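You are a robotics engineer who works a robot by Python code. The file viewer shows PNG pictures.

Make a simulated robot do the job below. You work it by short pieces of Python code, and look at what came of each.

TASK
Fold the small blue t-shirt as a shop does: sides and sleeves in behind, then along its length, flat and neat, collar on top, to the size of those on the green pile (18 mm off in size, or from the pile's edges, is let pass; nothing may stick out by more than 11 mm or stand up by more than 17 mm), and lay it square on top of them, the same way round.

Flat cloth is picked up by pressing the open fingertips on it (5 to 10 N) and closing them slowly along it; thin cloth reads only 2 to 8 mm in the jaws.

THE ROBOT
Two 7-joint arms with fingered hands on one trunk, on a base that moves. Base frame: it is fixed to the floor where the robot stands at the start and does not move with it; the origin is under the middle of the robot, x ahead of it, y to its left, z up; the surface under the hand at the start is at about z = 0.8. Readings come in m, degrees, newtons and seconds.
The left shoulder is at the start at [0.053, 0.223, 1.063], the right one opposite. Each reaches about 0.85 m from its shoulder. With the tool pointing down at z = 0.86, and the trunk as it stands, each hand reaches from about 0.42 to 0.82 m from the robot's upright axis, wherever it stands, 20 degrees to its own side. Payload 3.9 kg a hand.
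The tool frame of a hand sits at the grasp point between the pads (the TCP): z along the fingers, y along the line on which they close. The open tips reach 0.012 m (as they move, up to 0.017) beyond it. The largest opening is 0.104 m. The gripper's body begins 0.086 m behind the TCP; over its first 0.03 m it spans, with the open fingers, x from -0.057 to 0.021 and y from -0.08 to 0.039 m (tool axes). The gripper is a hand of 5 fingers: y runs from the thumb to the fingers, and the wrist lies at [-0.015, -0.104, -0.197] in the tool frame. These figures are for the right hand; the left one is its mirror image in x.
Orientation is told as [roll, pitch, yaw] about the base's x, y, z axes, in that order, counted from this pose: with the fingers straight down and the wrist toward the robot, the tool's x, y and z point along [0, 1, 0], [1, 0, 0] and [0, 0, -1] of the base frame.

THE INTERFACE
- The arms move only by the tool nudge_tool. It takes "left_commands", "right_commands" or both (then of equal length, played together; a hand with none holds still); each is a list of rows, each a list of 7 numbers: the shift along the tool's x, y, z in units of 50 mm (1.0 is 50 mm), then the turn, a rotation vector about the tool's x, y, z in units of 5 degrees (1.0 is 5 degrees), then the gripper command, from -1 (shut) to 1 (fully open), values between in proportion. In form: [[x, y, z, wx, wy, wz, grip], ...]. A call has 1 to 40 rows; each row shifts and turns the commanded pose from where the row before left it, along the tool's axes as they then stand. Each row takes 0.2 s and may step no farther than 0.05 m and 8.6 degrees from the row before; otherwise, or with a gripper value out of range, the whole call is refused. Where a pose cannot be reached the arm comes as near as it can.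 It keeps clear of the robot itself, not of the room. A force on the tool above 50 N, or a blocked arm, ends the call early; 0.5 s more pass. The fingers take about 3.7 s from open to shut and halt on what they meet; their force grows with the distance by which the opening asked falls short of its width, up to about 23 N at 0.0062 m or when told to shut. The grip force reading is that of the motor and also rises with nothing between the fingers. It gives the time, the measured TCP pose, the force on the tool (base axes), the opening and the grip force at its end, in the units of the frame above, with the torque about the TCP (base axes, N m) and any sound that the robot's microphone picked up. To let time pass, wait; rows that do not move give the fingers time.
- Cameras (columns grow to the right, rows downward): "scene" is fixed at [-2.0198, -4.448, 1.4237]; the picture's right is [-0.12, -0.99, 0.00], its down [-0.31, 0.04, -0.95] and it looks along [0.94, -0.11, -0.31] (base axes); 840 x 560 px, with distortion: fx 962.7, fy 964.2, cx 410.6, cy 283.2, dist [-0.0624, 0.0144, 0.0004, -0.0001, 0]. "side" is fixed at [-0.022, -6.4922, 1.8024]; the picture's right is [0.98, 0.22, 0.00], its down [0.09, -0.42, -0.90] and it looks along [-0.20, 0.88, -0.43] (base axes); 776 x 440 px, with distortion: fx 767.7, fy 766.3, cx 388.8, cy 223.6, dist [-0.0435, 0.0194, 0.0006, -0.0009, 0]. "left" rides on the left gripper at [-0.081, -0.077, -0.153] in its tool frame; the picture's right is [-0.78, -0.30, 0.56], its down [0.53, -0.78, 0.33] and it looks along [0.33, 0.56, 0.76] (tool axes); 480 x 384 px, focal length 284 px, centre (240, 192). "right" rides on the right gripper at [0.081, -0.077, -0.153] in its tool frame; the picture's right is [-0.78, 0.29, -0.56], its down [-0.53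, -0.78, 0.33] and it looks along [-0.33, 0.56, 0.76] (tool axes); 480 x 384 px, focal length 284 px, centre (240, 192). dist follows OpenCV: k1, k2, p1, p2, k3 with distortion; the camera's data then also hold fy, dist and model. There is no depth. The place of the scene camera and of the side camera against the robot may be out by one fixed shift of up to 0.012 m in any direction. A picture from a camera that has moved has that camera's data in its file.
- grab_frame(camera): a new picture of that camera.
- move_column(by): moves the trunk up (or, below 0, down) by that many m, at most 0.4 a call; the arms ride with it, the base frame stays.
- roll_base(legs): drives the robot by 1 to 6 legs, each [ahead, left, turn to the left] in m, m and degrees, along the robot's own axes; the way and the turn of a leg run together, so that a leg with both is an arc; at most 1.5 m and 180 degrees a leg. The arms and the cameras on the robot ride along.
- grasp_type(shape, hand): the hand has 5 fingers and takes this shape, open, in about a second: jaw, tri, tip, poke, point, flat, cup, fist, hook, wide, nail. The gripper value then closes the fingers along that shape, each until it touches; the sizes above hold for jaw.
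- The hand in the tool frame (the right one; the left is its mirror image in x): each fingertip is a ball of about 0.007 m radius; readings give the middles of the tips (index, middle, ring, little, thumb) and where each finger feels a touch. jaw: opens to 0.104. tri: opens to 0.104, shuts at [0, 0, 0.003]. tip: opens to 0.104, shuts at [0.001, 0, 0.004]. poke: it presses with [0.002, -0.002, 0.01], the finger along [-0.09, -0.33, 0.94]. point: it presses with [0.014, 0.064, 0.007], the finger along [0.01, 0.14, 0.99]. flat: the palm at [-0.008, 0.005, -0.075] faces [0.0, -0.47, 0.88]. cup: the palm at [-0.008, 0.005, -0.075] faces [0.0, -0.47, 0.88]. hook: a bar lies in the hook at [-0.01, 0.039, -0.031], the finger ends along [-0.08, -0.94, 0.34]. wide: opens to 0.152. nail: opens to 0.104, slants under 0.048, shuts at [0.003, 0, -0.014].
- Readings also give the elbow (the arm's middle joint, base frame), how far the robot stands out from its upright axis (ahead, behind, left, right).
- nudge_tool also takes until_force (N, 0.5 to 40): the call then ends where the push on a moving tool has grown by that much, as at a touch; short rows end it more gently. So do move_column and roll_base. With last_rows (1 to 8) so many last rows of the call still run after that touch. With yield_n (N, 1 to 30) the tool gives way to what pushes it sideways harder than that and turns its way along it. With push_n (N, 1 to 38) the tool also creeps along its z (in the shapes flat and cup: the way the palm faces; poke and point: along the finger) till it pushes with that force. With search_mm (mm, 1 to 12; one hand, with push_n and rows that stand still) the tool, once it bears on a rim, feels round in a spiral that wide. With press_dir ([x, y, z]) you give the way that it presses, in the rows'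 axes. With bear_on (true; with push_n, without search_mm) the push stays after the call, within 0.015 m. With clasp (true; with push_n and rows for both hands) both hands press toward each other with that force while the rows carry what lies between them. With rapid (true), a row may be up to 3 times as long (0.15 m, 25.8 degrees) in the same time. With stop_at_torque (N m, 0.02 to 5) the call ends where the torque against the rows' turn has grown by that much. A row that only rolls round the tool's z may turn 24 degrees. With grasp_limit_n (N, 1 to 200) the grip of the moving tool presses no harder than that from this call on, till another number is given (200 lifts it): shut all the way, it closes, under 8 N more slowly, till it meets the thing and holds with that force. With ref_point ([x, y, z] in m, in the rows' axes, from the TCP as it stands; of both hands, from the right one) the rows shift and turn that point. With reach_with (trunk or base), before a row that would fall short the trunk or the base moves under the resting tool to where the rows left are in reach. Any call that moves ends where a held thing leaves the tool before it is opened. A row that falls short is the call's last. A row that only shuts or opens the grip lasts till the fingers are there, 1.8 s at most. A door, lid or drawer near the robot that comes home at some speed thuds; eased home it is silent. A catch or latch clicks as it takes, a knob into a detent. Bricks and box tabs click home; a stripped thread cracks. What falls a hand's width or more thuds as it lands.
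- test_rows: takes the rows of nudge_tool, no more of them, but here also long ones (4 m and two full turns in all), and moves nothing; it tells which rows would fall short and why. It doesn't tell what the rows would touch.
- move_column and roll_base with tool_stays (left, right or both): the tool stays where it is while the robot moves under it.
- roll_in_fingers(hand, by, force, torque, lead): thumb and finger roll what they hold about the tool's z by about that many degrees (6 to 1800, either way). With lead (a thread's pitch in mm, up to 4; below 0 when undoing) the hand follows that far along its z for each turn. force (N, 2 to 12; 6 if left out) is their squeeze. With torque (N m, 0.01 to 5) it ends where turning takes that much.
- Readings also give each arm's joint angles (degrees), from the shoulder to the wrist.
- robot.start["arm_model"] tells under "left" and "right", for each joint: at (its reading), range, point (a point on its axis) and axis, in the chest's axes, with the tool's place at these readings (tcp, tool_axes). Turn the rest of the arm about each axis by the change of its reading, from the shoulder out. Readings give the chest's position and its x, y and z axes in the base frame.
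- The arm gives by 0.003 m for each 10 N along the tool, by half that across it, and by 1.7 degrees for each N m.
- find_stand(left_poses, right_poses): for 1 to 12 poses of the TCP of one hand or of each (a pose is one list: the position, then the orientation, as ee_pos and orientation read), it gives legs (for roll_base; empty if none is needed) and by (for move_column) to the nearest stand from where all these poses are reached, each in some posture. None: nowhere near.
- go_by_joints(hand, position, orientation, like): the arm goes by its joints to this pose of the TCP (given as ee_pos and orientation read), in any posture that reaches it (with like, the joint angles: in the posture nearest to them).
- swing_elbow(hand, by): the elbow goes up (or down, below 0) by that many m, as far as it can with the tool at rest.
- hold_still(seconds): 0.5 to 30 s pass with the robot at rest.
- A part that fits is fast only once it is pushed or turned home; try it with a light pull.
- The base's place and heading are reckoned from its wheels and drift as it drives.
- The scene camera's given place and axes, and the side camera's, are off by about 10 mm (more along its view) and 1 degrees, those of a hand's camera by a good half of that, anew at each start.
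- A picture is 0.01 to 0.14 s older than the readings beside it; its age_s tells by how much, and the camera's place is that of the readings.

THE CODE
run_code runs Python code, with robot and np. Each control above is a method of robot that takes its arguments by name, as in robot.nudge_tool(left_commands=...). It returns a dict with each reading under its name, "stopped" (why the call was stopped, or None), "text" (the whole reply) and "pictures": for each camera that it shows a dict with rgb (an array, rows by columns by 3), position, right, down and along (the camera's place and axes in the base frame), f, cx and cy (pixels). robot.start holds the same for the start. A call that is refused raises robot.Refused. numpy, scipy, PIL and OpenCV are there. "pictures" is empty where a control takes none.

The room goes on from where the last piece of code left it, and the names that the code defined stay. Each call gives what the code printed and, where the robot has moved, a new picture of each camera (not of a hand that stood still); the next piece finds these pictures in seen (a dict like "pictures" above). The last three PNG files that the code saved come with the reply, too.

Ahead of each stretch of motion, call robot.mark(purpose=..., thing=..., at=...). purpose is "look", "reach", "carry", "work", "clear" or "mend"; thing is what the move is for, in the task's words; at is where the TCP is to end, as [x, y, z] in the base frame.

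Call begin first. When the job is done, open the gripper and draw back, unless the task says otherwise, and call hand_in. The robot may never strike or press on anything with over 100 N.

Request:
begin()

```text
The code runs in /workdir/runs/start0.
clock: 0.0
left_ee_pos: [0.5041, -0.0092, 1.0942]
left_orientation: [0.1, 0.1, 0.0]
left_contact_force: [0.0, 0.0, 0.0]
left_wrist_torque: [0.0, 0.0, 0.0]
left_opening: 0.1037
left_gripper_force: 0.0
left_shape: jaw
left_fingertips: [[-0.0064, 0.058, 0.0035], [0.0106, 0.0588, 0.0042], [0.028, 0.0605, 0.0003], [0.0426, 0.0573, -0.0192], [0.0002, -0.0596, 0.0023]]
left_joint angles: [124.4, 15.6, -79.8, 91.9, 79.3, -97.4, 74.7]
left_elbow: [0.341, 0.292, 1.206]
right_ee_pos: [0.4131, -0.3438, 1.0825]
right_orientation: [0.0, 0.1, 0.0]
right_contact_force: [0.0, 0.0, 0.0]
right_wrist_torque: [0.0, 0.0, 0.0]
right_opening: 0.1037
right_gripper_force: 0.1
right_shape: jaw
right_fingertips: [[0.006, 0.0579, 0.0031], [-0.0109, 0.0592, 0.0046], [-0.0281, 0.0587, -0.0007], [-0.0421, 0.0571, -0.0197], [0.0, -0.0596, 0.0017]]
right_joint angles: [119.3, 76.3, -67.3, 117.8, -90.3, 97.9, -139.3]
right_elbow: [0.14, -0.537, 1.104]
trunk travel left (down, up): [-0.186, 0.205]
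robot x, y, heading: [-0.0014, 0.0018, -0.0]
stands out: [0.58, 0.42, 0.36, 0.61]
chest position: [0.0151, -0.0018, 1.0686]
chest axes: [[0.9884, 0.0002, -0.1517], [0.0, 1.0, 0.0017], [0.1517, -0.0017, 0.9884]]
at 0 s; pictures: scene, right, left, side
```

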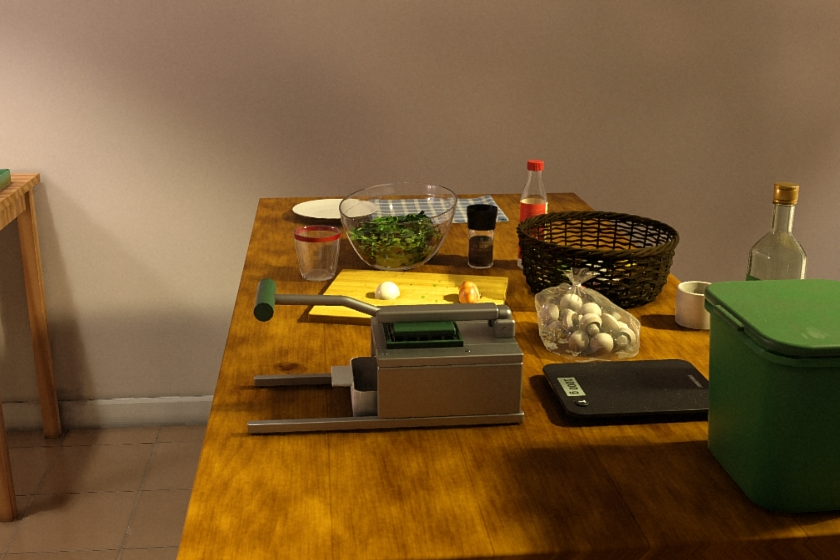

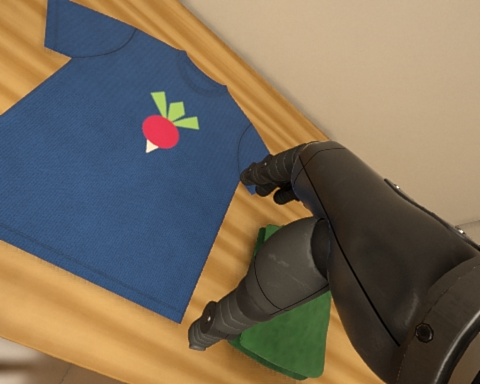

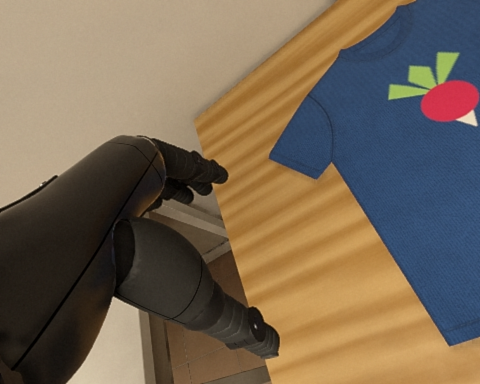

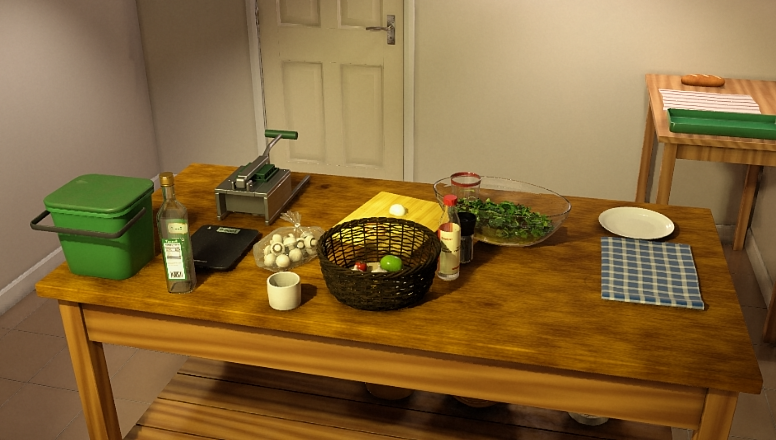

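```python
import numpy as np, cv2, json
from PIL import Image
s=robot.start
print(s.keys())
for k,v in s['pictures'].items():
    print(k,{a:(b if a!='rgb' else b.shape) for a,b in v.items()})
print(json.dumps(s['arm_model'],default=str))
for k in ['left','right']:
    im=s['pictures'][k]['rgb']
    Image.fromarray(im).resize((1440,1152),Image.LANCZOS).save(f'{k}0.png')
print([m for m in dir(robot) if not m.startswith('_')])
```

```text
dict_keys(['stopped', 'text', 'clock', 'left_ee_pos', 'left_orientation', 'left_contact_force', 'left_wrist_torque', 'left_opening', 'left_gripper_force', 'left_shape', 'left_fingertips', 'left_joint angles', 'left_elbow', 'right_ee_pos', 'right_orientation', 'right_contact_force', 'right_wrist_torque', 'right_opening', 'right_gripper_force', 'right_shape', 'right_fingertips', 'right_joint angles', 'right_elbow', 'trunk travel left (down, up)', 'robot x, y, heading', 'stands out', 'chest position', 'chest axes', 'pictures', 'arm_model'])
scene {'position': array([-2.0198, -4.448 ,  1.4237]), 'right': array([-0.117 , -0.9931,  0.    ]), 'down': array([-0.3123,  0.0368, -0.9493]), 'along': array([ 0.9428, -0.111 , -0.3144]), 'f': 962.7, 'cx': 410.6, 'cy': 283.2, 'fy': 964.2, 'dist': array([-0.0624,  0.0144,  0.0004, -0.0001,  0.    ]), 'model': 'radial', 'age_s': 0.023, 'rgb': (560, 840, 3)}
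right {'position': array([ 0.3373, -0.2619,  1.2359]), 'right': array([ 0.2976, -0.7765,  0.5553]), 'down': array([-0.7772, -0.5349, -0.3315]), 'along': array([ 0.5545, -0.333 , -0.7627]), 'f': 283.6, 'cx': 240.0, 'cy': 192.0, 'age_s': 0.025, 'rgb': (384, 480, 3)}
left {'position': array([ 0.4281, -0.0914,  1.2469]), 'right': array([-0.2958, -0.7753, -0.5579]), 'down': array([-0.7788,  0.534 , -0.329 ]), 'along': array([ 0.553 ,  0.3372, -0.7618]), 'f': 283.6, 'cx': 240.0, 'cy': 192.0, 'age_s': 0.019, 'rgb': (384, 480, 3)}
side {'position': array([-0.022 , -6.4922,  1.8024]), 'right': array([0.9757, 0.2193, 0.    ]), 'down': array([ 0.0935, -0.4162, -0.9044]), 'along': array([-0.1983,  0.8824, -0.4266]), 'f': 767.7, 'cx': 388.8, 'cy': 223.6, 'fy': 766.3, 'dist': array([-0.0435,  0.0194,  0.0006, -0.0009,  0.    ]), 'model': 'radial', 'age_s': 0.04, 'rgb': (440, 776, 3)}
{"left": {"at": [124.36, 15.6, -79.82, 91.94, 79.31, -97.35, 74.73], "range": [[-66.0, 170.0], [-23.0, 147.0], [-147.0, 147.0], [2.0, 144.0], [-164.0, 164.0], [-115.0, 115.0], [-172.0, 172.0]], "point": [[0.0384, 0.1554, 0.0002], [0.0385, 0.2249, 0.0001], [0.1165, 0.2514, 0.0536], [0.3011, 0.2943, 0.1843], [0.3258, 0.2065, 0.2224], [0.3446, 0.0099, 0.2796], [0.3839, 0.0098, 0.2412]], "axis": [[-0.0003, -1.0, 0.0017], [-0.5656, 0.0015, 0.8247], [-0.7944, -0.2697, -0.5443], [0.5959, -0.1717, -0.7845], [-0.0911, 0.9561, -0.2784], [-0.6735, -0.2651, -0.69], [-0.7158, 0.0013, 0.6983]], "slides": [false, false, false, false, false, false, false], "tcp": [0.4777, -0.0055, 0.1005], "tool_axes": [[-0.0004, 1.0, -0.0023], [0.9885, 0.0007, 0.1514], [0.1514, -0.0022, -0.9885]]}, "right": {"at": [119.34, 76.25, -67.32, 117.79, -90.33, 97.87, -139.29], "range": [[-66.0, 170.0], [-23.0, 147.0], [-147.0, 147.0], [2.0, 144.0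], [-164.0, 164.0], [-115.0, 115.0], [-172.0, 172.0]], "point": [[0.0384, -0.1517, 0.0007], [0.0384, -0.2212, 0.0008], [0.0587, -0.3167, 0.0125], [0.1179, -0.535, 0.0551], [0.1684, -0.4874, 0.1255], [0.2561, -0.3542, 0.2553], [0.2955, -0.3544, 0.2169]], "axis": [[-0.0003, -1.0, 0.0017], [0.4912, -0.0016, -0.871], [0.2068, -0.9712, 0.1184], [-0.7795, -0.0904, 0.6198], [0.4267, 0.6478, 0.6311], [-0.4541, 0.7569, -0.47], [0.7164, -0.0035, -0.6977]], "slides": [false, false, false, false, false, false, false], "tcp": [0.3894, -0.34, 0.0762], "tool_axes": [[0.0014, 1.0, -0.0036], [0.9883, -0.0008, 0.1522], [0.1522, -0.0038, -0.9883]]}}
['Refused', 'start']
at 0 s; pictures: left0.png, right0.png
```

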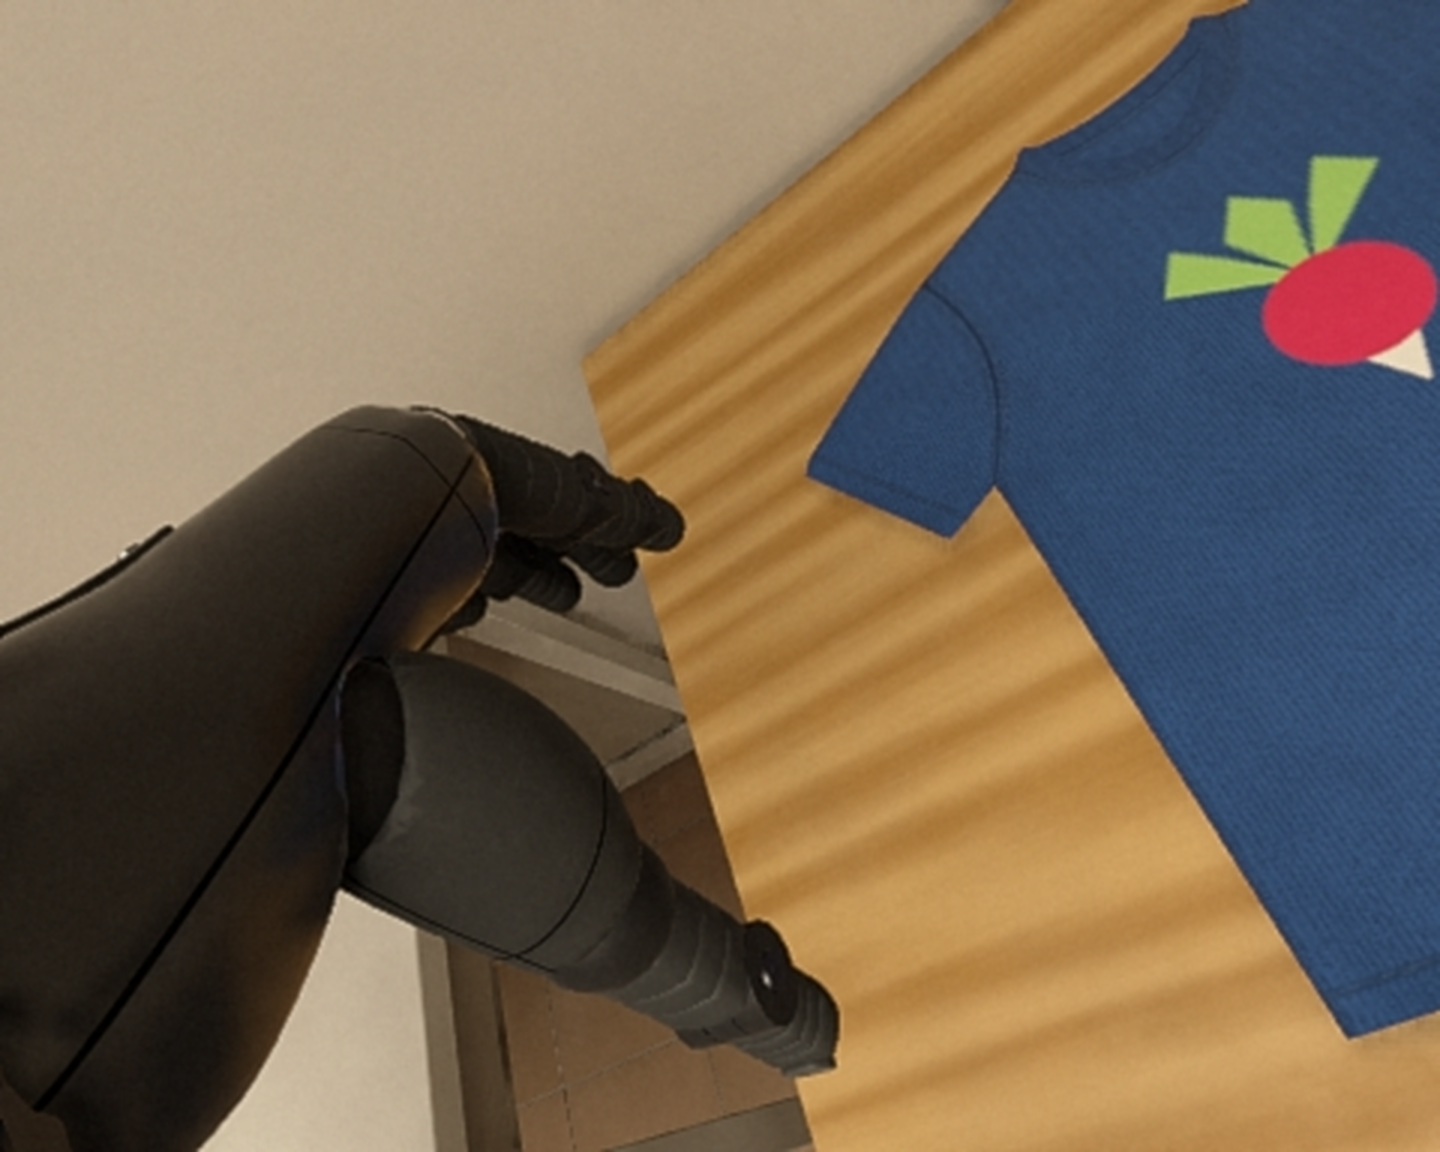

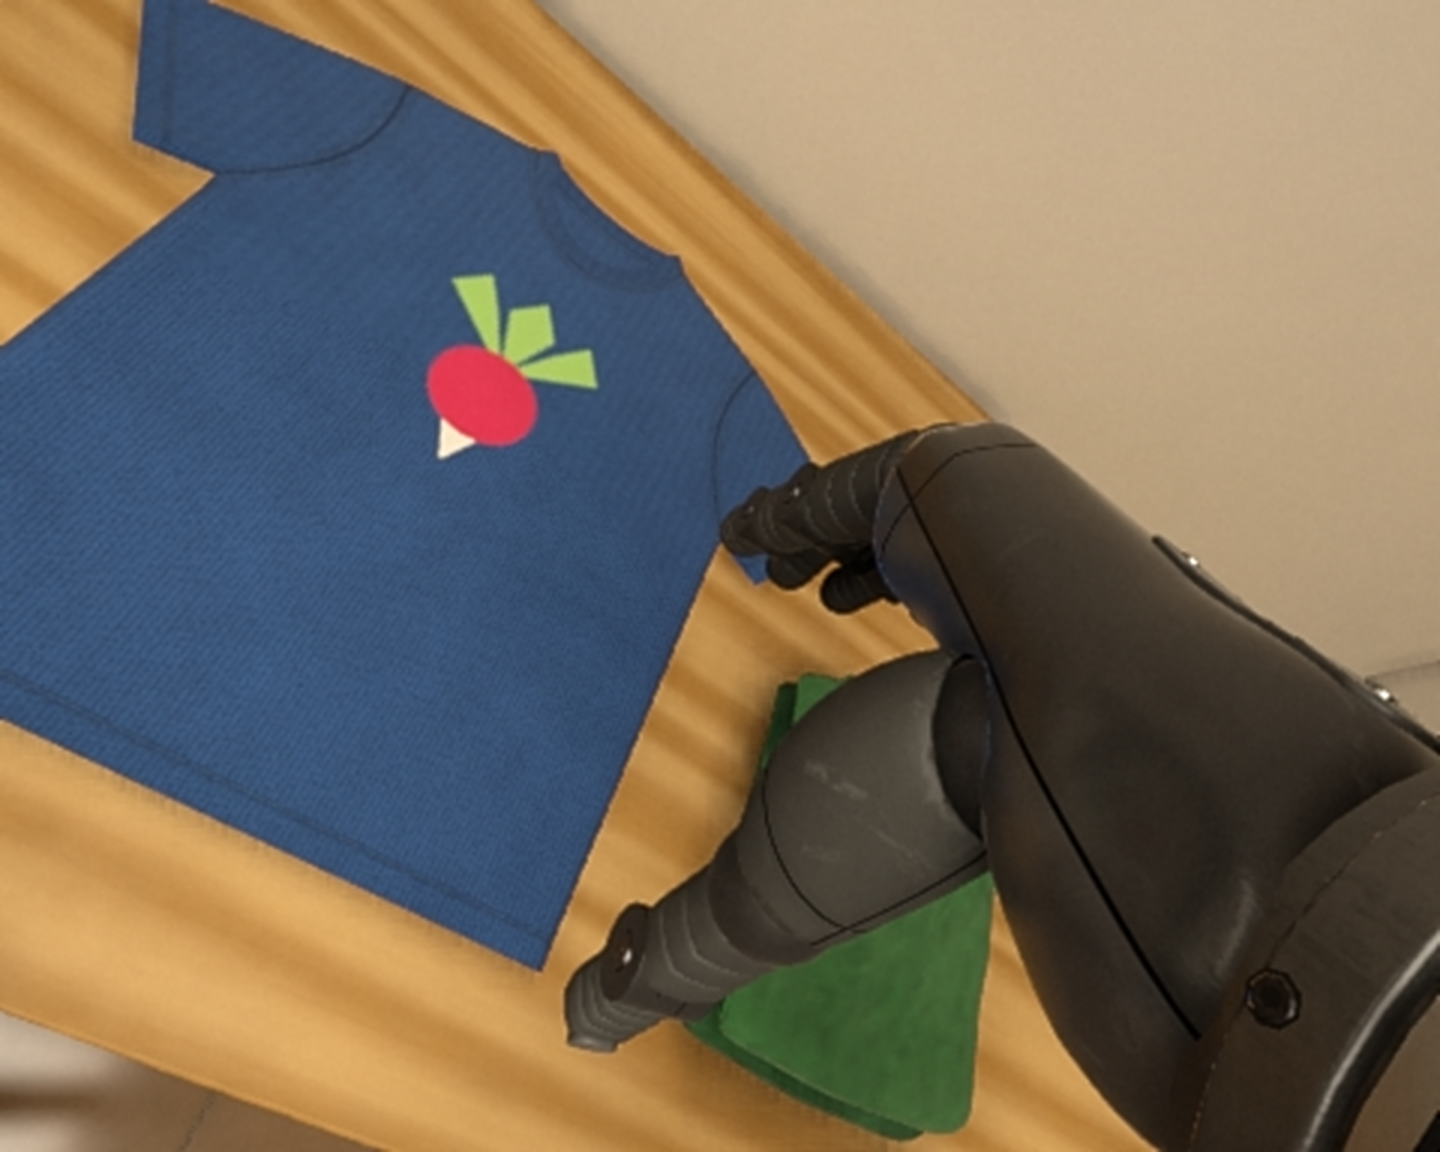

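```python
def ray(p,u,v):
    d=p['right']*(u-p['cx'])/p['f']+p['down']*(v-p['cy'])/p['f']+p['along']
    return np.array(p['position']),d/np.linalg.norm(d)
def onz(p,u,v,z):
    o,d=ray(p,u,v); return o+d*(z-o[2])/d[2]
def proj(p,X):
    X=np.asarray(X,float)-p['position']
    zc=X@p['along']
    return np.stack([p['cx']+p['f']*(X@p['right'])/zc,p['cy']+p['f']*(X@p['down'])/zc],-1),zc
def tri(obs):
    A=np.zeros((3,3));b=np.zeros(3)
    for p,u,v in obs:
        o,d=ray(p,u,v);M=np.eye(3)-np.outer(d,d);A+=M;b+=M@o
    X=np.linalg.solve(A,b)
    return X,[np.linalg.norm(np.cross(X-ray(p,u,v)[0],ray(p,u,v)[1])) for p,u,v in obs]
def ortho(p,z,xr=(0.2,0.95),yr=(-0.75,0.35),res=0.001,grid=0.05):
    xs=np.arange(xr[1],xr[0],-res);ys=np.arange(yr[1],yr[0],-res)
    XX,YY=np.meshgrid(xs,ys,indexing='ij')
    uv,zc=proj(p,np.stack([XX,YY,np.full_like(XX,z)],-1))
    uv[zc<0.01]=-10
    im=cv2.remap(p['rgb'],uv[...,0].astype('f4'),uv[...,1].astype('f4'),cv2.INTER_CUBIC)
    im=np.ascontiguousarray(im)
    if grid:
        ov=im.copy()
        for x in np.arange(np.ceil(xr[0]/grid)*grid,xr[1],grid):
            r=int(round((xr[1]-x)/res));cv2.line(ov,(0,r),(im.shape[1],r),(255,255,255),1)
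        for y in np.arange(np.ceil(yr[0]/grid)*grid,yr[1],grid):
            c=int(round((yr[1]-y)/res));cv2.line(ov,(c,0),(c,im.shape[0]),(255,255,255),1)
        im=cv2.addWeighted(im,0.7,ov,0.3,0)
        for x in np.arange(np.ceil(xr[0]/grid)*grid,xr[1],grid):
            r=int(round((xr[1]-x)/res));cv2.putText(im,f'{x:.2f}',(2,r-2),0,0.4,(255,255,0),1)
        for y in np.arange(np.ceil(yr[0]/grid)*grid,yr[1],grid):
            c=int(round((yr[1]-y)/res));cv2.putText(im,f'{y:.2f}',(c+2,12),0,0.4,(255,255,0),1)
    return im
L0=s['pictures']['left'];R0=s['pictures']['right']
pairs={'tip':((1432,378),(440,459)),'leafL1':((1165,299),(453,279)),'leafL2':((1169,253),(493,274)),'leafR1':((1312,156),(591,349)),'leafR2':((1379,157),(598,388)),'neckL':((1019,149),(556,153)),'armpitL':((995,487),(215,175)),'slv':((950,538),(133,137)),'shoulder':((925,284),(408,87))}
for k,(a,b) in pairs.items():
    X,e=tri([(L0,(a[0]+.5)/3-.5,(a[1]+.5)/3-.5),(R0,(b[0]+.5)/3-.5,(b[1]+.5)/3-.5)])
    print(k,X.round(4),np.round(e,4))
Image.fromarray(ortho(L0,0.8)).save('oL.png');Image.fromarray(ortho(R0,0.8)).save('oR.png')
```

```text
tip [ 0.6208 -0.264   0.7873] [0.0022 0.0022]
leafL1 [ 0.7448 -0.2083  0.7834] [0.0031 0.0031]
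leafL2 [ 0.7685 -0.2257  0.7852] [0.0034 0.0034]
leafR1 [ 0.7642 -0.3052  0.789 ] [0.0035 0.0035]
leafR2 [ 0.739  -0.3226  0.789 ] [0.0035 0.0035]
neckL [ 0.9174 -0.2086  0.7796] [0.0052 0.0052]
armpitL [ 0.7073 -0.0743  0.7741] [0.0023 0.0023]
slv [ 0.6931 -0.0361  0.7766] [0.0019 0.0019]
shoulder [ 0.8702 -0.109   0.779 ] [0.0051 0.0051]
at 0 s; pictures: oL.png, oR.png
```

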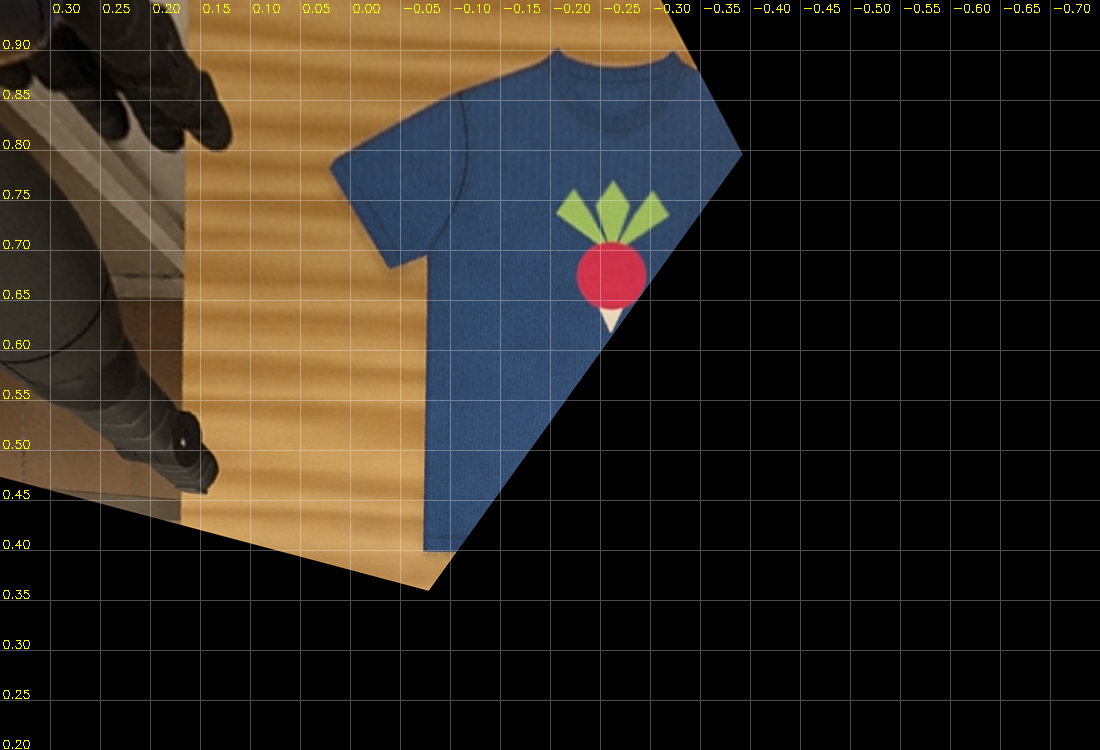

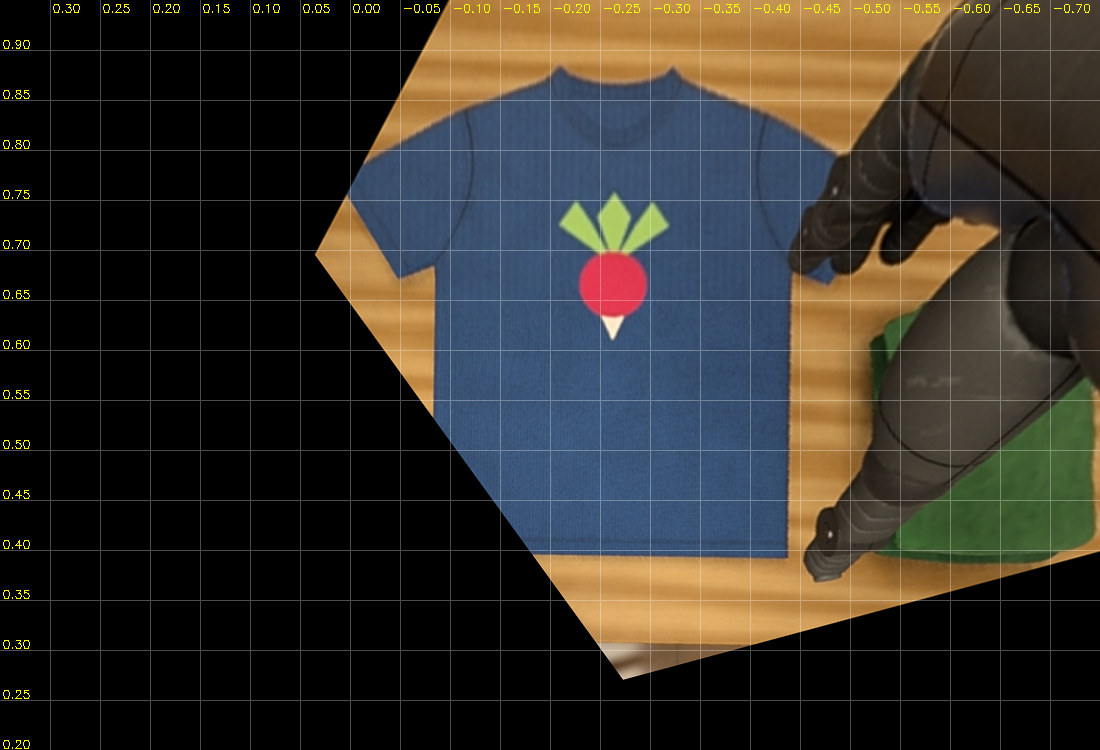

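```python
from scipy.spatial.transform import Rotation as Rot, Slerp
RB=np.array([[0,1,0],[1,0,0],[0,0,-1.]]).T
def o2R(o): return Rot.from_euler('xyz',o,degrees=True).as_matrix()@RB
def R2o(R): return Rot.from_matrix(R@RB.T).as_euler('xyz',degrees=True)
Image.fromarray(ortho(R0,0.785,xr=(0.2,1.2),yr=(-1.1,0.2))).save('oR.png')
Image.fromarray(ortho(L0,0.785,xr=(0.2,1.2),yr=(-1.1,0.2))).save('oL.png')
def fs(l,r):
    try:
        kw={}
        if l: kw['left_poses']=l
        if r: kw['right_poses']=r
        a=robot.find_stand(**kw); return a['text']
    except robot.Refused as e: return 'refused '+str(e)
z=0.79
print(fs([[0.87,-0.155,z,0,0,-90]],[[0.42,-0.155,z,0,0,90]]))
print(fs([[0.42,-0.155,z,0,0,-90]],[[0.87,-0.155,z,0,0,90]]))
print(fs([[0.87,-0.365,z,0,0,-90]],[[0.42,-0.365,z,0,0,90]]))
print(fs([[0.42,-0.365,z,0,0,-90]],[[0.87,-0.365,z,0,0,90]]))
print(fs([[0.86,-0.11,z,0,0,0]],[[0.86,-0.41,z,0,0,0]]))
print(fs([[0.65,-0.18,z,0,0,0]],[[0.65,-0.34,z,0,0,0]]))
print(fs([[0.40,-0.54,z+.04,0,0,0],[0.65,-0.54,z+.3,0,0,0]],[[0.40,-0.7,z+.04,0,0,0],[0.65,-0.7,z+.3,0,0,0]]))
```

```text
legs: [[0.15, -0.15, 0.0], [0.0, 0.0, -60.0]]
by: 0.0
legs: [[0.15, -0.15, 0.0], [0.0, 0.0, 60.0]]
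by: 0.0
legs: [[0.15, -0.3, 0.0], [0.0, 0.0, -60.0]]
by: 0.0
legs: [[0.225, -0.225, 0.0], [0.0, 0.0, 15.0]]
by: 0.0
legs: [[0.225, -0.225, 0.0]]
by: 0.0
legs: [[0.075, -0.075, 0.0]]
by: -0.1
legs: [[0.15, -0.375, 0.0], [0.0, 0.0, -15.0]]
by: 0.1
at 0 s; pictures: scene, side, oR.png, oL.png
```

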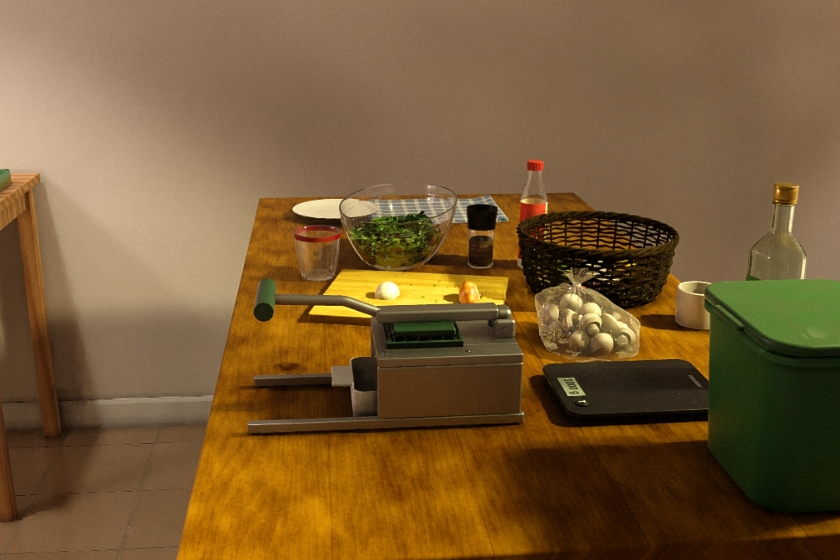

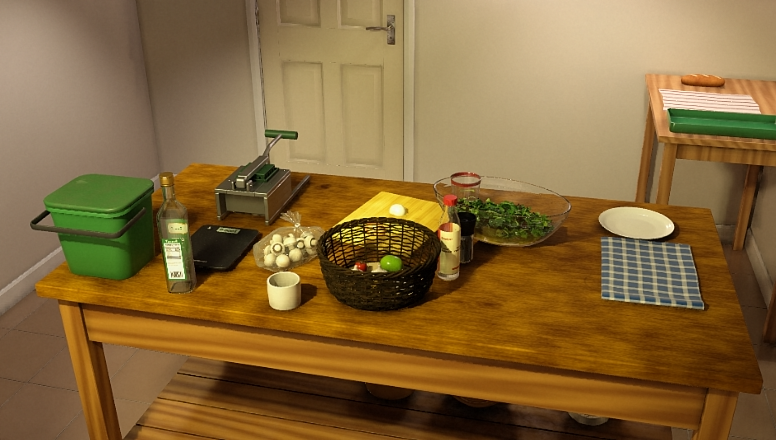

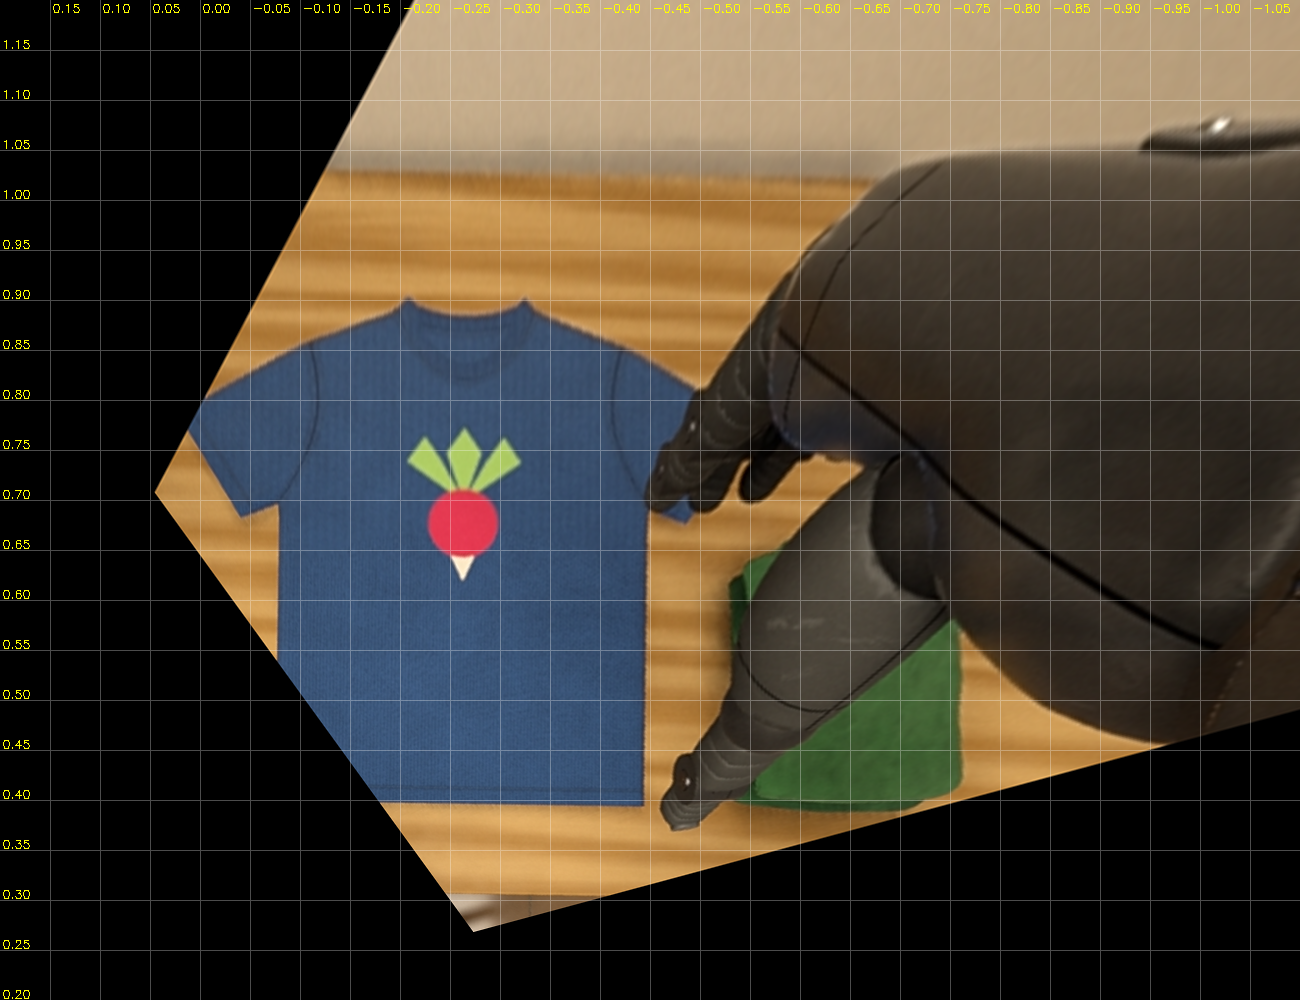

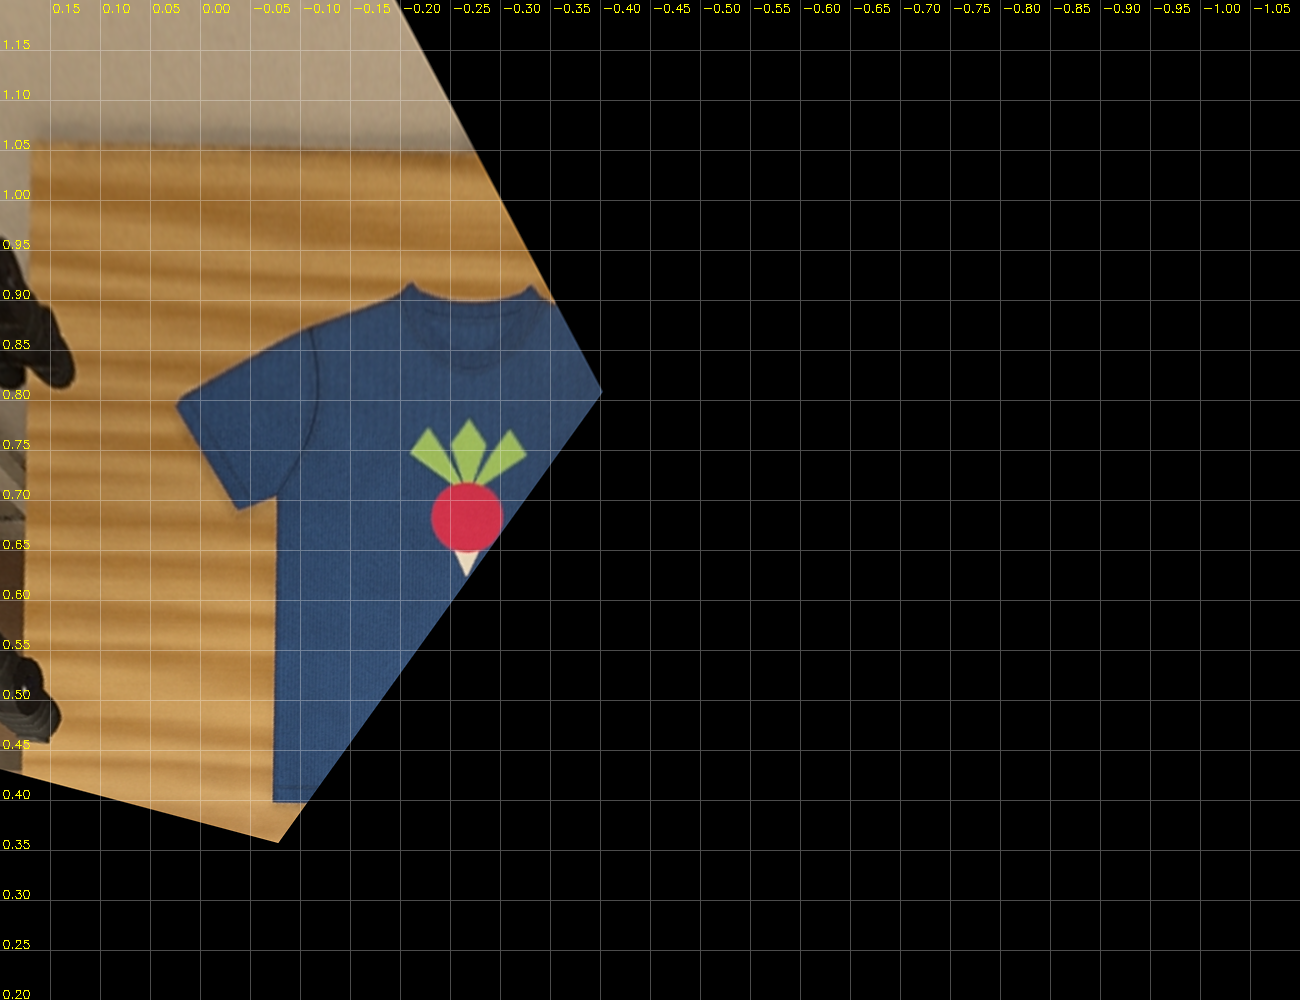

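```python
from scipy.optimize import least_squares
AM=s['arm_model']
def fk(hand,q,pts=False):
    m=AM[hand];R=np.eye(3);t=np.zeros(3);P=[]
    for i in range(7):
        a=np.array(m['axis'][i]);a=a/np.linalg.norm(a);p=np.array(m['point'][i])
        P.append(R@p+t)
        th=np.radians(q[i]-m['at'][i]);K=np.array([[0,-a[2],a[1]],[a[2],0,-a[0]],[-a[1],a[0],0]])
        Ri=np.eye(3)+np.sin(th)*K+(1-np.cos(th))*K@K
        t=R@(p-Ri@p)+t;R=R@Ri
    T=R@np.array(m['tcp'])+t;RT=R@np.array(m['tool_axes']).T
    return (T,RT,np.array(P)) if pts else (T,RT)
def chest(r): return np.array(r['chest position']),np.array(r['chest axes']).T
def ik(hand,p,R,ch,q0,margin=3,w=0.0005):
    cp,cR=ch;pl=cR.T@(np.array(p)-cp);Rl=cR.T@R
    rg=np.array(AM[hand]['range']);lo=rg[:,0]+margin;hi=rg[:,1]-margin
    q0=np.clip(np.array(q0,float),lo+1e-3,hi-1e-3)
    def f(q):
        T,RT=fk(hand,q)
        return np.r_[(T-pl),0.2*Rot.from_matrix(RT@Rl.T).as_rotvec(),w*np.radians(q-q0)]
    r=least_squares(f,q0,bounds=(lo,hi),x_scale=50,max_nfev=60)
    return r.x,np.linalg.norm(r.fun[:3]),np.degrees(np.linalg.norm(r.fun[3:6])/0.2)
ch0=chest(s)
for h in ['left','right']:
    T,RT,P=fk(h,s[h+'_joint angles'],True)
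    print(h,(ch0[1]@T+ch0[0]).round(3),(P@ch0[1].T+ch0[0]).round(3))
    print(np.linalg.norm(P[3]-P[1]),np.linalg.norm(P[5]-P[3]),RT.T@(P[5]-T), RT.T@np.array(AM[h]['axis'][6]))
    print(fk(h,[0,0,0,0,0,0,0],True))
print(robot.test_rows(left_commands=[[0,0,5.9,0,0,0,1]])['text'])
print(robot.test_rows(left_commands=[[0,7.4,5.9,0,0,0,1]])['text'])
print(robot.test_rows(right_commands=[[0,9,5.9,0,0,0,1]])['text'])
```

```text
left [ 0.503 -0.007  1.096] [[0.053 0.154 1.063]
 [0.053 0.223 1.063]
 [0.138 0.25  1.104]
 [0.341 0.292 1.206]
 [0.371 0.204 1.24 ]
 [0.398 0.008 1.293]
 [0.431 0.008 1.249]]
0.3281840347507762 0.30308035326575306 [ 0.01504133 -0.10444284 -0.19722556] [ 6.38741951e-04 -6.01357670e-01 -7.99011128e-01]
(array([ 0.0044017 ,  0.20850231, -0.85037533]), array([[ 1.88159870e-04,  7.99550586e-01, -6.00646782e-01],
       [ 1.00000130e+00, -1.20053797e-03, -1.21376907e-03],
       [-1.67566433e-03, -6.00643089e-01, -7.99550512e-01]]), array([[ 3.84000000e-02,  1.55400000e-01,  2.00000000e-04],
       [ 3.83911614e-02,  2.24899873e-01,  6.26748681e-06],
       [ 3.85783163e-02,  2.24750780e-01, -9.82202195e-02],
       [ 5.88932847e-02,  2.24287590e-01, -3.27539097e-01],
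       [ 3.90637790e-02,  2.24240236e-01, -4.24375704e-01],
       [ 3.92985964e-02,  2.23927385e-01, -6.29988658e-01],
       [ 3.93972557e-02,  2.23786834e-01, -6.84934363e-01]]))
right [ 0.411 -0.342  1.084] [[ 0.053 -0.153  1.063]
 [ 0.053 -0.223  1.063]
 [ 0.075 -0.319  1.071]
 [ 0.14  -0.537  1.104]
 [ 0.2   -0.49   1.166]
 [ 0.307 -0.357  1.281]
 [ 0.34  -0.357  1.237]]
0.32823647097116193 0.30309721386533645 [-0.01503138 -0.10447001 -0.19723883] [1.46467110e-04 6.02692901e-01 7.97935977e-01]
(array([ 0.00422517, -0.20753252, -0.84972834]), array([[ 4.87930140e-04,  7.99354092e-01, -6.00780552e-01],
       [ 1.00000592e+00, -1.36568319e-03, -1.08155672e-03],
       [-1.68342259e-03, -6.00777447e-01, -7.99360825e-01]]), array([[ 0.0384    , -0.1517    ,  0.0007    ],
       [ 0.03835311, -0.22119997,  0.00080887],
       [ 0.03855826, -0.22136481, -0.09752302],
       [ 0.05880059, -0.22174733, -0.32679228],
       [ 0.03894398, -0.22186794, -0.42363168],
       [ 0.03916864, -0.22220944, -0.62925611],
       [ 0.03926082, -0.22230898, -0.68427375]]))
every row is in reach
left fingertips at the last pose, as now bent (base frame): [[0.561, -0.014, 0.797], [0.562, 0.003, 0.796], [0.563, 0.02, 0.8], [0.56, 0.035, 0.819], [0.444, -0.008, 0.798]]
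left hand would fall short: row 1 (row 1: the arm is stretched; short by 0.157 m and 0.0 degrees; no clear posture reaches the last pose from here; it does with the base 0.2 m ahead and 0.0 to the left; with reach_with the robot looks for a place from which the rows are in reach)
left fingertips at the last pose, as now bent (base frame): [[0.931, -0.014, 0.797], [0.932, 0.003, 0.796], [0.933, 0.02, 0.8], [0.93, 0.035, 0.819], [0.814, -0.008, 0.798]]
right hand would fall short: row 1 (row 1: joint 7 at its end (1 is at the shoulder); short by 0.127 m and 0.0 degrees; no clear posture reaches the last pose from here; it does with the base 0.1 m ahead and 0.0 to the left and the trunk moved by -0.15; with reach_with the robot looks for a place from which the rows are in reach)
right fingertips at the last pose, as now bent (base frame): [[0.92, -0.338, 0.786], [0.921, -0.355, 0.785], [0.921, -0.372, 0.789], [0.919, -0.386, 0.808], [0.803, -0.343, 0.787]]
at 0 s; pictures: scene, side
```

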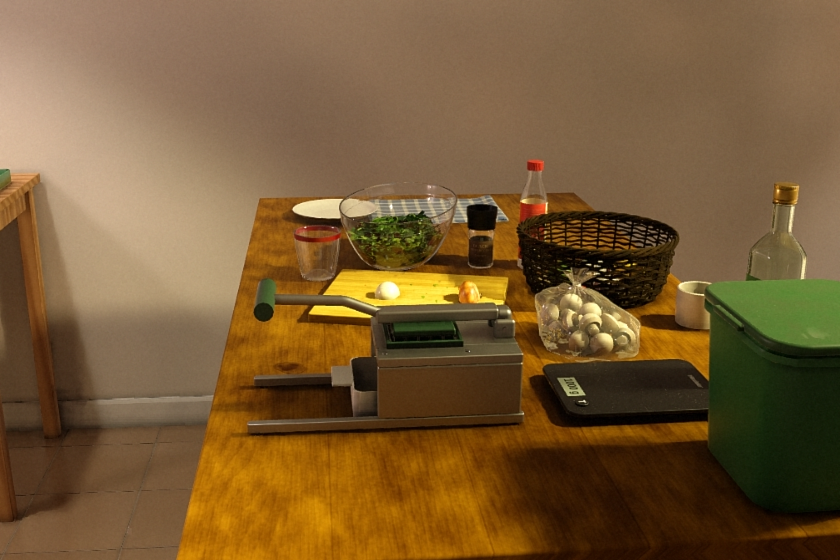

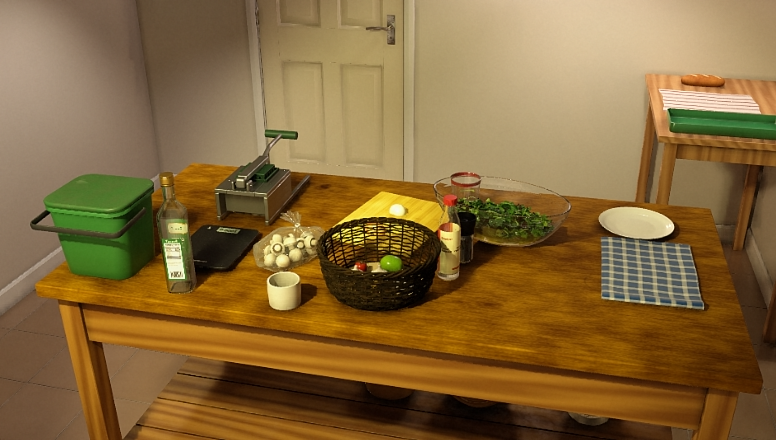

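```python
def Rz(a): return Rot.from_euler('z',a,degrees=True).as_matrix()
def Ry(a): return Rot.from_euler('y',a,degrees=True).as_matrix()
def Rx(a): return Rot.from_euler('x',a,degrees=True).as_matrix()
def ch_at(x,y,hd,ch=ch0,b0=(-0.0014,0.0018)):
    return Rz(hd)@(ch[0]-np.array([b0[0],b0[1],0]))+np.array([x,y,0]),Rz(hd)@ch[1]
def follow(hand,poses,ch,q0,n=4):
    q=np.array(q0,float);out=[]
    for p,R in poses:
        q,e,a=ik(hand,p,R,ch,q,margin=6,w=0.002)
        T,RT,P=fk(hand,q,True)
        out.append((q.copy(),e,a,ch[1]@P[3]+ch[0]))
    return out
def farR(t,side=0): return Rx(side)@Ry(-t)@Rz(-90)@RB   # left hand, fingers forward by t
def nearR(t,side=0): return Rx(side)@Ry(-t)@Rz(90)@RB
print(farR(30).round(2))
zt=0.795
def path(x,Rf,t,sd):
    return [([x,-0.157,zt+0.1],Rf(t)),([x,-0.157,zt],Rf(t)),([x,-0.31,zt+0.2],Rf(t)),([x,-0.157,zt+0.01],Rf(t,-sd)),([x,-0.367,zt],Rf(t)),([x,-0.21,zt+0.2],Rf(t)),([x,-0.367,zt+0.01],Rf(t,sd))]
for dx,yb,hd in [(0.1,-0.26,0),(0.12,-0.26,0),(0.08,-0.26,-15),(0.05,-0.26,-30),(0.08,-0.2,-30),(0.03,-0.2,-45),(0.08,-0.15,-45),(0.08,-0.33,-20)]:
    ch=ch_at(dx,yb,hd)
    for t in [25,40]:
        o=follow('left',path(0.865,farR,t,30),ch,s['left_joint angles'])
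        print(dx,yb,hd,'far',t,[int(1000*a[1]) for a in o],[int(a[0][3]) for a in o])
    o=follow('right',path(0.415,nearR,0,30),ch,s['right_joint angles'])
    print('   near',[int(1000*a[1]) for a in o],[int(a[0][3]) for a in o],o[1][0].round(),o[1][3].round(2))
```

```text
[[ 0.87  0.    0.5 ]
 [ 0.   -1.    0.  ]
 [ 0.5   0.   -0.87]]
0.1 -0.26 0 far 25 [4, 7, 19, 14, 30, 10, 49] [8, 8, 8, 8, 8, 8, 18]
0.1 -0.26 0 far 40 [0, 0, 0, 0, 9, 0, 29] [46, 40, 23, 27, 8, 39, 20]
   near [0, 0, 12, 0, 14, 3, 19] [118, 117, 130, 100, 137, 121, 128] [  89.   17.  -94.  117. -110.   52. -166.] [ 0.47 -0.56  1.01]
0.12 -0.26 0 far 25 [0, 0, 10, 5, 18, 1, 39] [28, 21, 8, 8, 8, 8, 20]
0.12 -0.26 0 far 40 [0, 0, 0, 0, 0, 0, 19] [55, 51, 39, 42, 21, 50, 22]
   near [0, 0, 5, 0, 20, 0, 22] [122, 120, 132, 103, 137, 123, 132] [  83.   17.  -90.  121. -115.   58. -164.] [ 0.48 -0.56  0.98]
0.08 -0.26 -15 far 25 [0, 0, 0, 0, 6, 0, 24] [40, 36, 8, 15, 8, 30, 8]
0.08 -0.26 -15 far 40 [0, 0, 0, 0, 0, 0, 3] [62, 58, 51, 48, 40, 58, 8]
   near [11, 6, 33, 15, 16, 20, 0] [110, 106, 121, 94, 126, 113, 111] [ 121.   -9. -122.  106.  -90.   14. -166.] [ 0.38 -0.5   1.17]
0.05 -0.26 -30 far 25 [0, 0, 0, 0, 0, 0, 8] [49, 46, 37, 30, 32, 44, 8]
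0.05 -0.26 -30 far 40 [0, 0, 0, 0, 0, 0, 0] [68, 64, 62, 54, 55, 66, 40]
   near [23, 18, 43, 49, 12, 2, 0] [102, 99, 117, 100, 101, 86, 90] [ 113.  -17. -115.   99. -101.   19. -166.] [ 0.3  -0.53  1.13]
0.08 -0.2 -30 far 25 [0, 0, 0, 0, 0, 0, 9] [63, 60, 46, 53, 38, 56, 8]
0.08 -0.2 -30 far 40 [0, 0, 0, 0, 0, 0, 0] [78, 75, 67, 69, 58, 74, 38]
   near [21, 13, 0, 49, 29, 0, 0] [113, 108, 100, 110, 112, 96, 94] [ 128.  -17. -127.  108.  -94.    1. -166.] [ 0.31 -0.46  1.2 ]
0.03 -0.2 -45 far 25 [0, 0, 0, 0, 0, 0, 4] [57, 55, 46, 43, 41, 52, 8]
0.03 -0.2 -45 far 40 [0, 0, 0, 0, 0, 0, 0] [74, 70, 67, 62, 60, 72, 45]
   near [34, 36, 5, 79, 19, 22, 0] [105, 101, 75, 105, 84, 83, 61] [ 110.  -17. -115.  102. -113.   14. -166.] [ 0.2  -0.53  1.12]
0.08 -0.15 -45 far 25 [0, 0, 0, 0, 0, 0, 0] [76, 74, 62, 68, 56, 70, 27]
0.08 -0.15 -45 far 40 [0, 0, 0, 0, 0, 0, 0] [89, 86, 78, 80, 70, 85, 54]
   near [17, 24, 0, 60, 30, 0, 1] [97, 99, 84, 111, 97, 85, 72] [ 125.  -17. -128.  100. -158.  -20. -114.] [ 0.24 -0.47  1.19]
0.08 -0.33 -20 far 25 [0, 0, 0, 0, 0, 0, 0] [46, 43, 41, 16, 39, 43, 9]
0.08 -0.33 -20 far 40 [0, 0, 0, 0, 0, 0, 0] [66, 62, 64, 49, 59, 65, 49]
   near [12, 10, 26, 49, 0, 0, 0] [97, 95, 114, 96, 110, 91, 108] [ 106.  -17. -108.   96.  -99.   31. -166.] [ 0.38 -0.56  1.09]
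at 0 s; pictures: none, as the robot has not moved
```

```python
def axes_at(hand,q):
    m=AM[hand];R=np.eye(3);A=[]
    for i in range(7):
        a=np.array(m['axis'][i]);a=a/np.linalg.norm(a);A.append(R@a)
        R=R@Rot.from_rotvec(a*np.radians(q[i]-m['at'][i])).as_matrix()
    return np.array(A)
for h in ['left','right']: print(h,axes_at(h,[0]*7).round(2).tolist())
```

```text
left [[-0.0, -1.0, 0.0], [1.0, -0.0, 0.0], [-0.0, 0.0, 1.0], [-0.0, -1.0, 0.0], [-0.0, 0.0, 1.0], [-0.0, -1.0, 0.0], [-0.0, 0.0, 1.0]]
right [[-0.0, -1.0, 0.0], [-1.0, 0.0, -0.0], [0.0, -0.0, -1.0], [-0.0, -1.0, 0.0], [0.0, -0.0, -1.0], [-0.0, -1.0, 0.0], [0.0, -0.0, -1.0]]
at 0 s; pictures: none, as the robot has not moved
```

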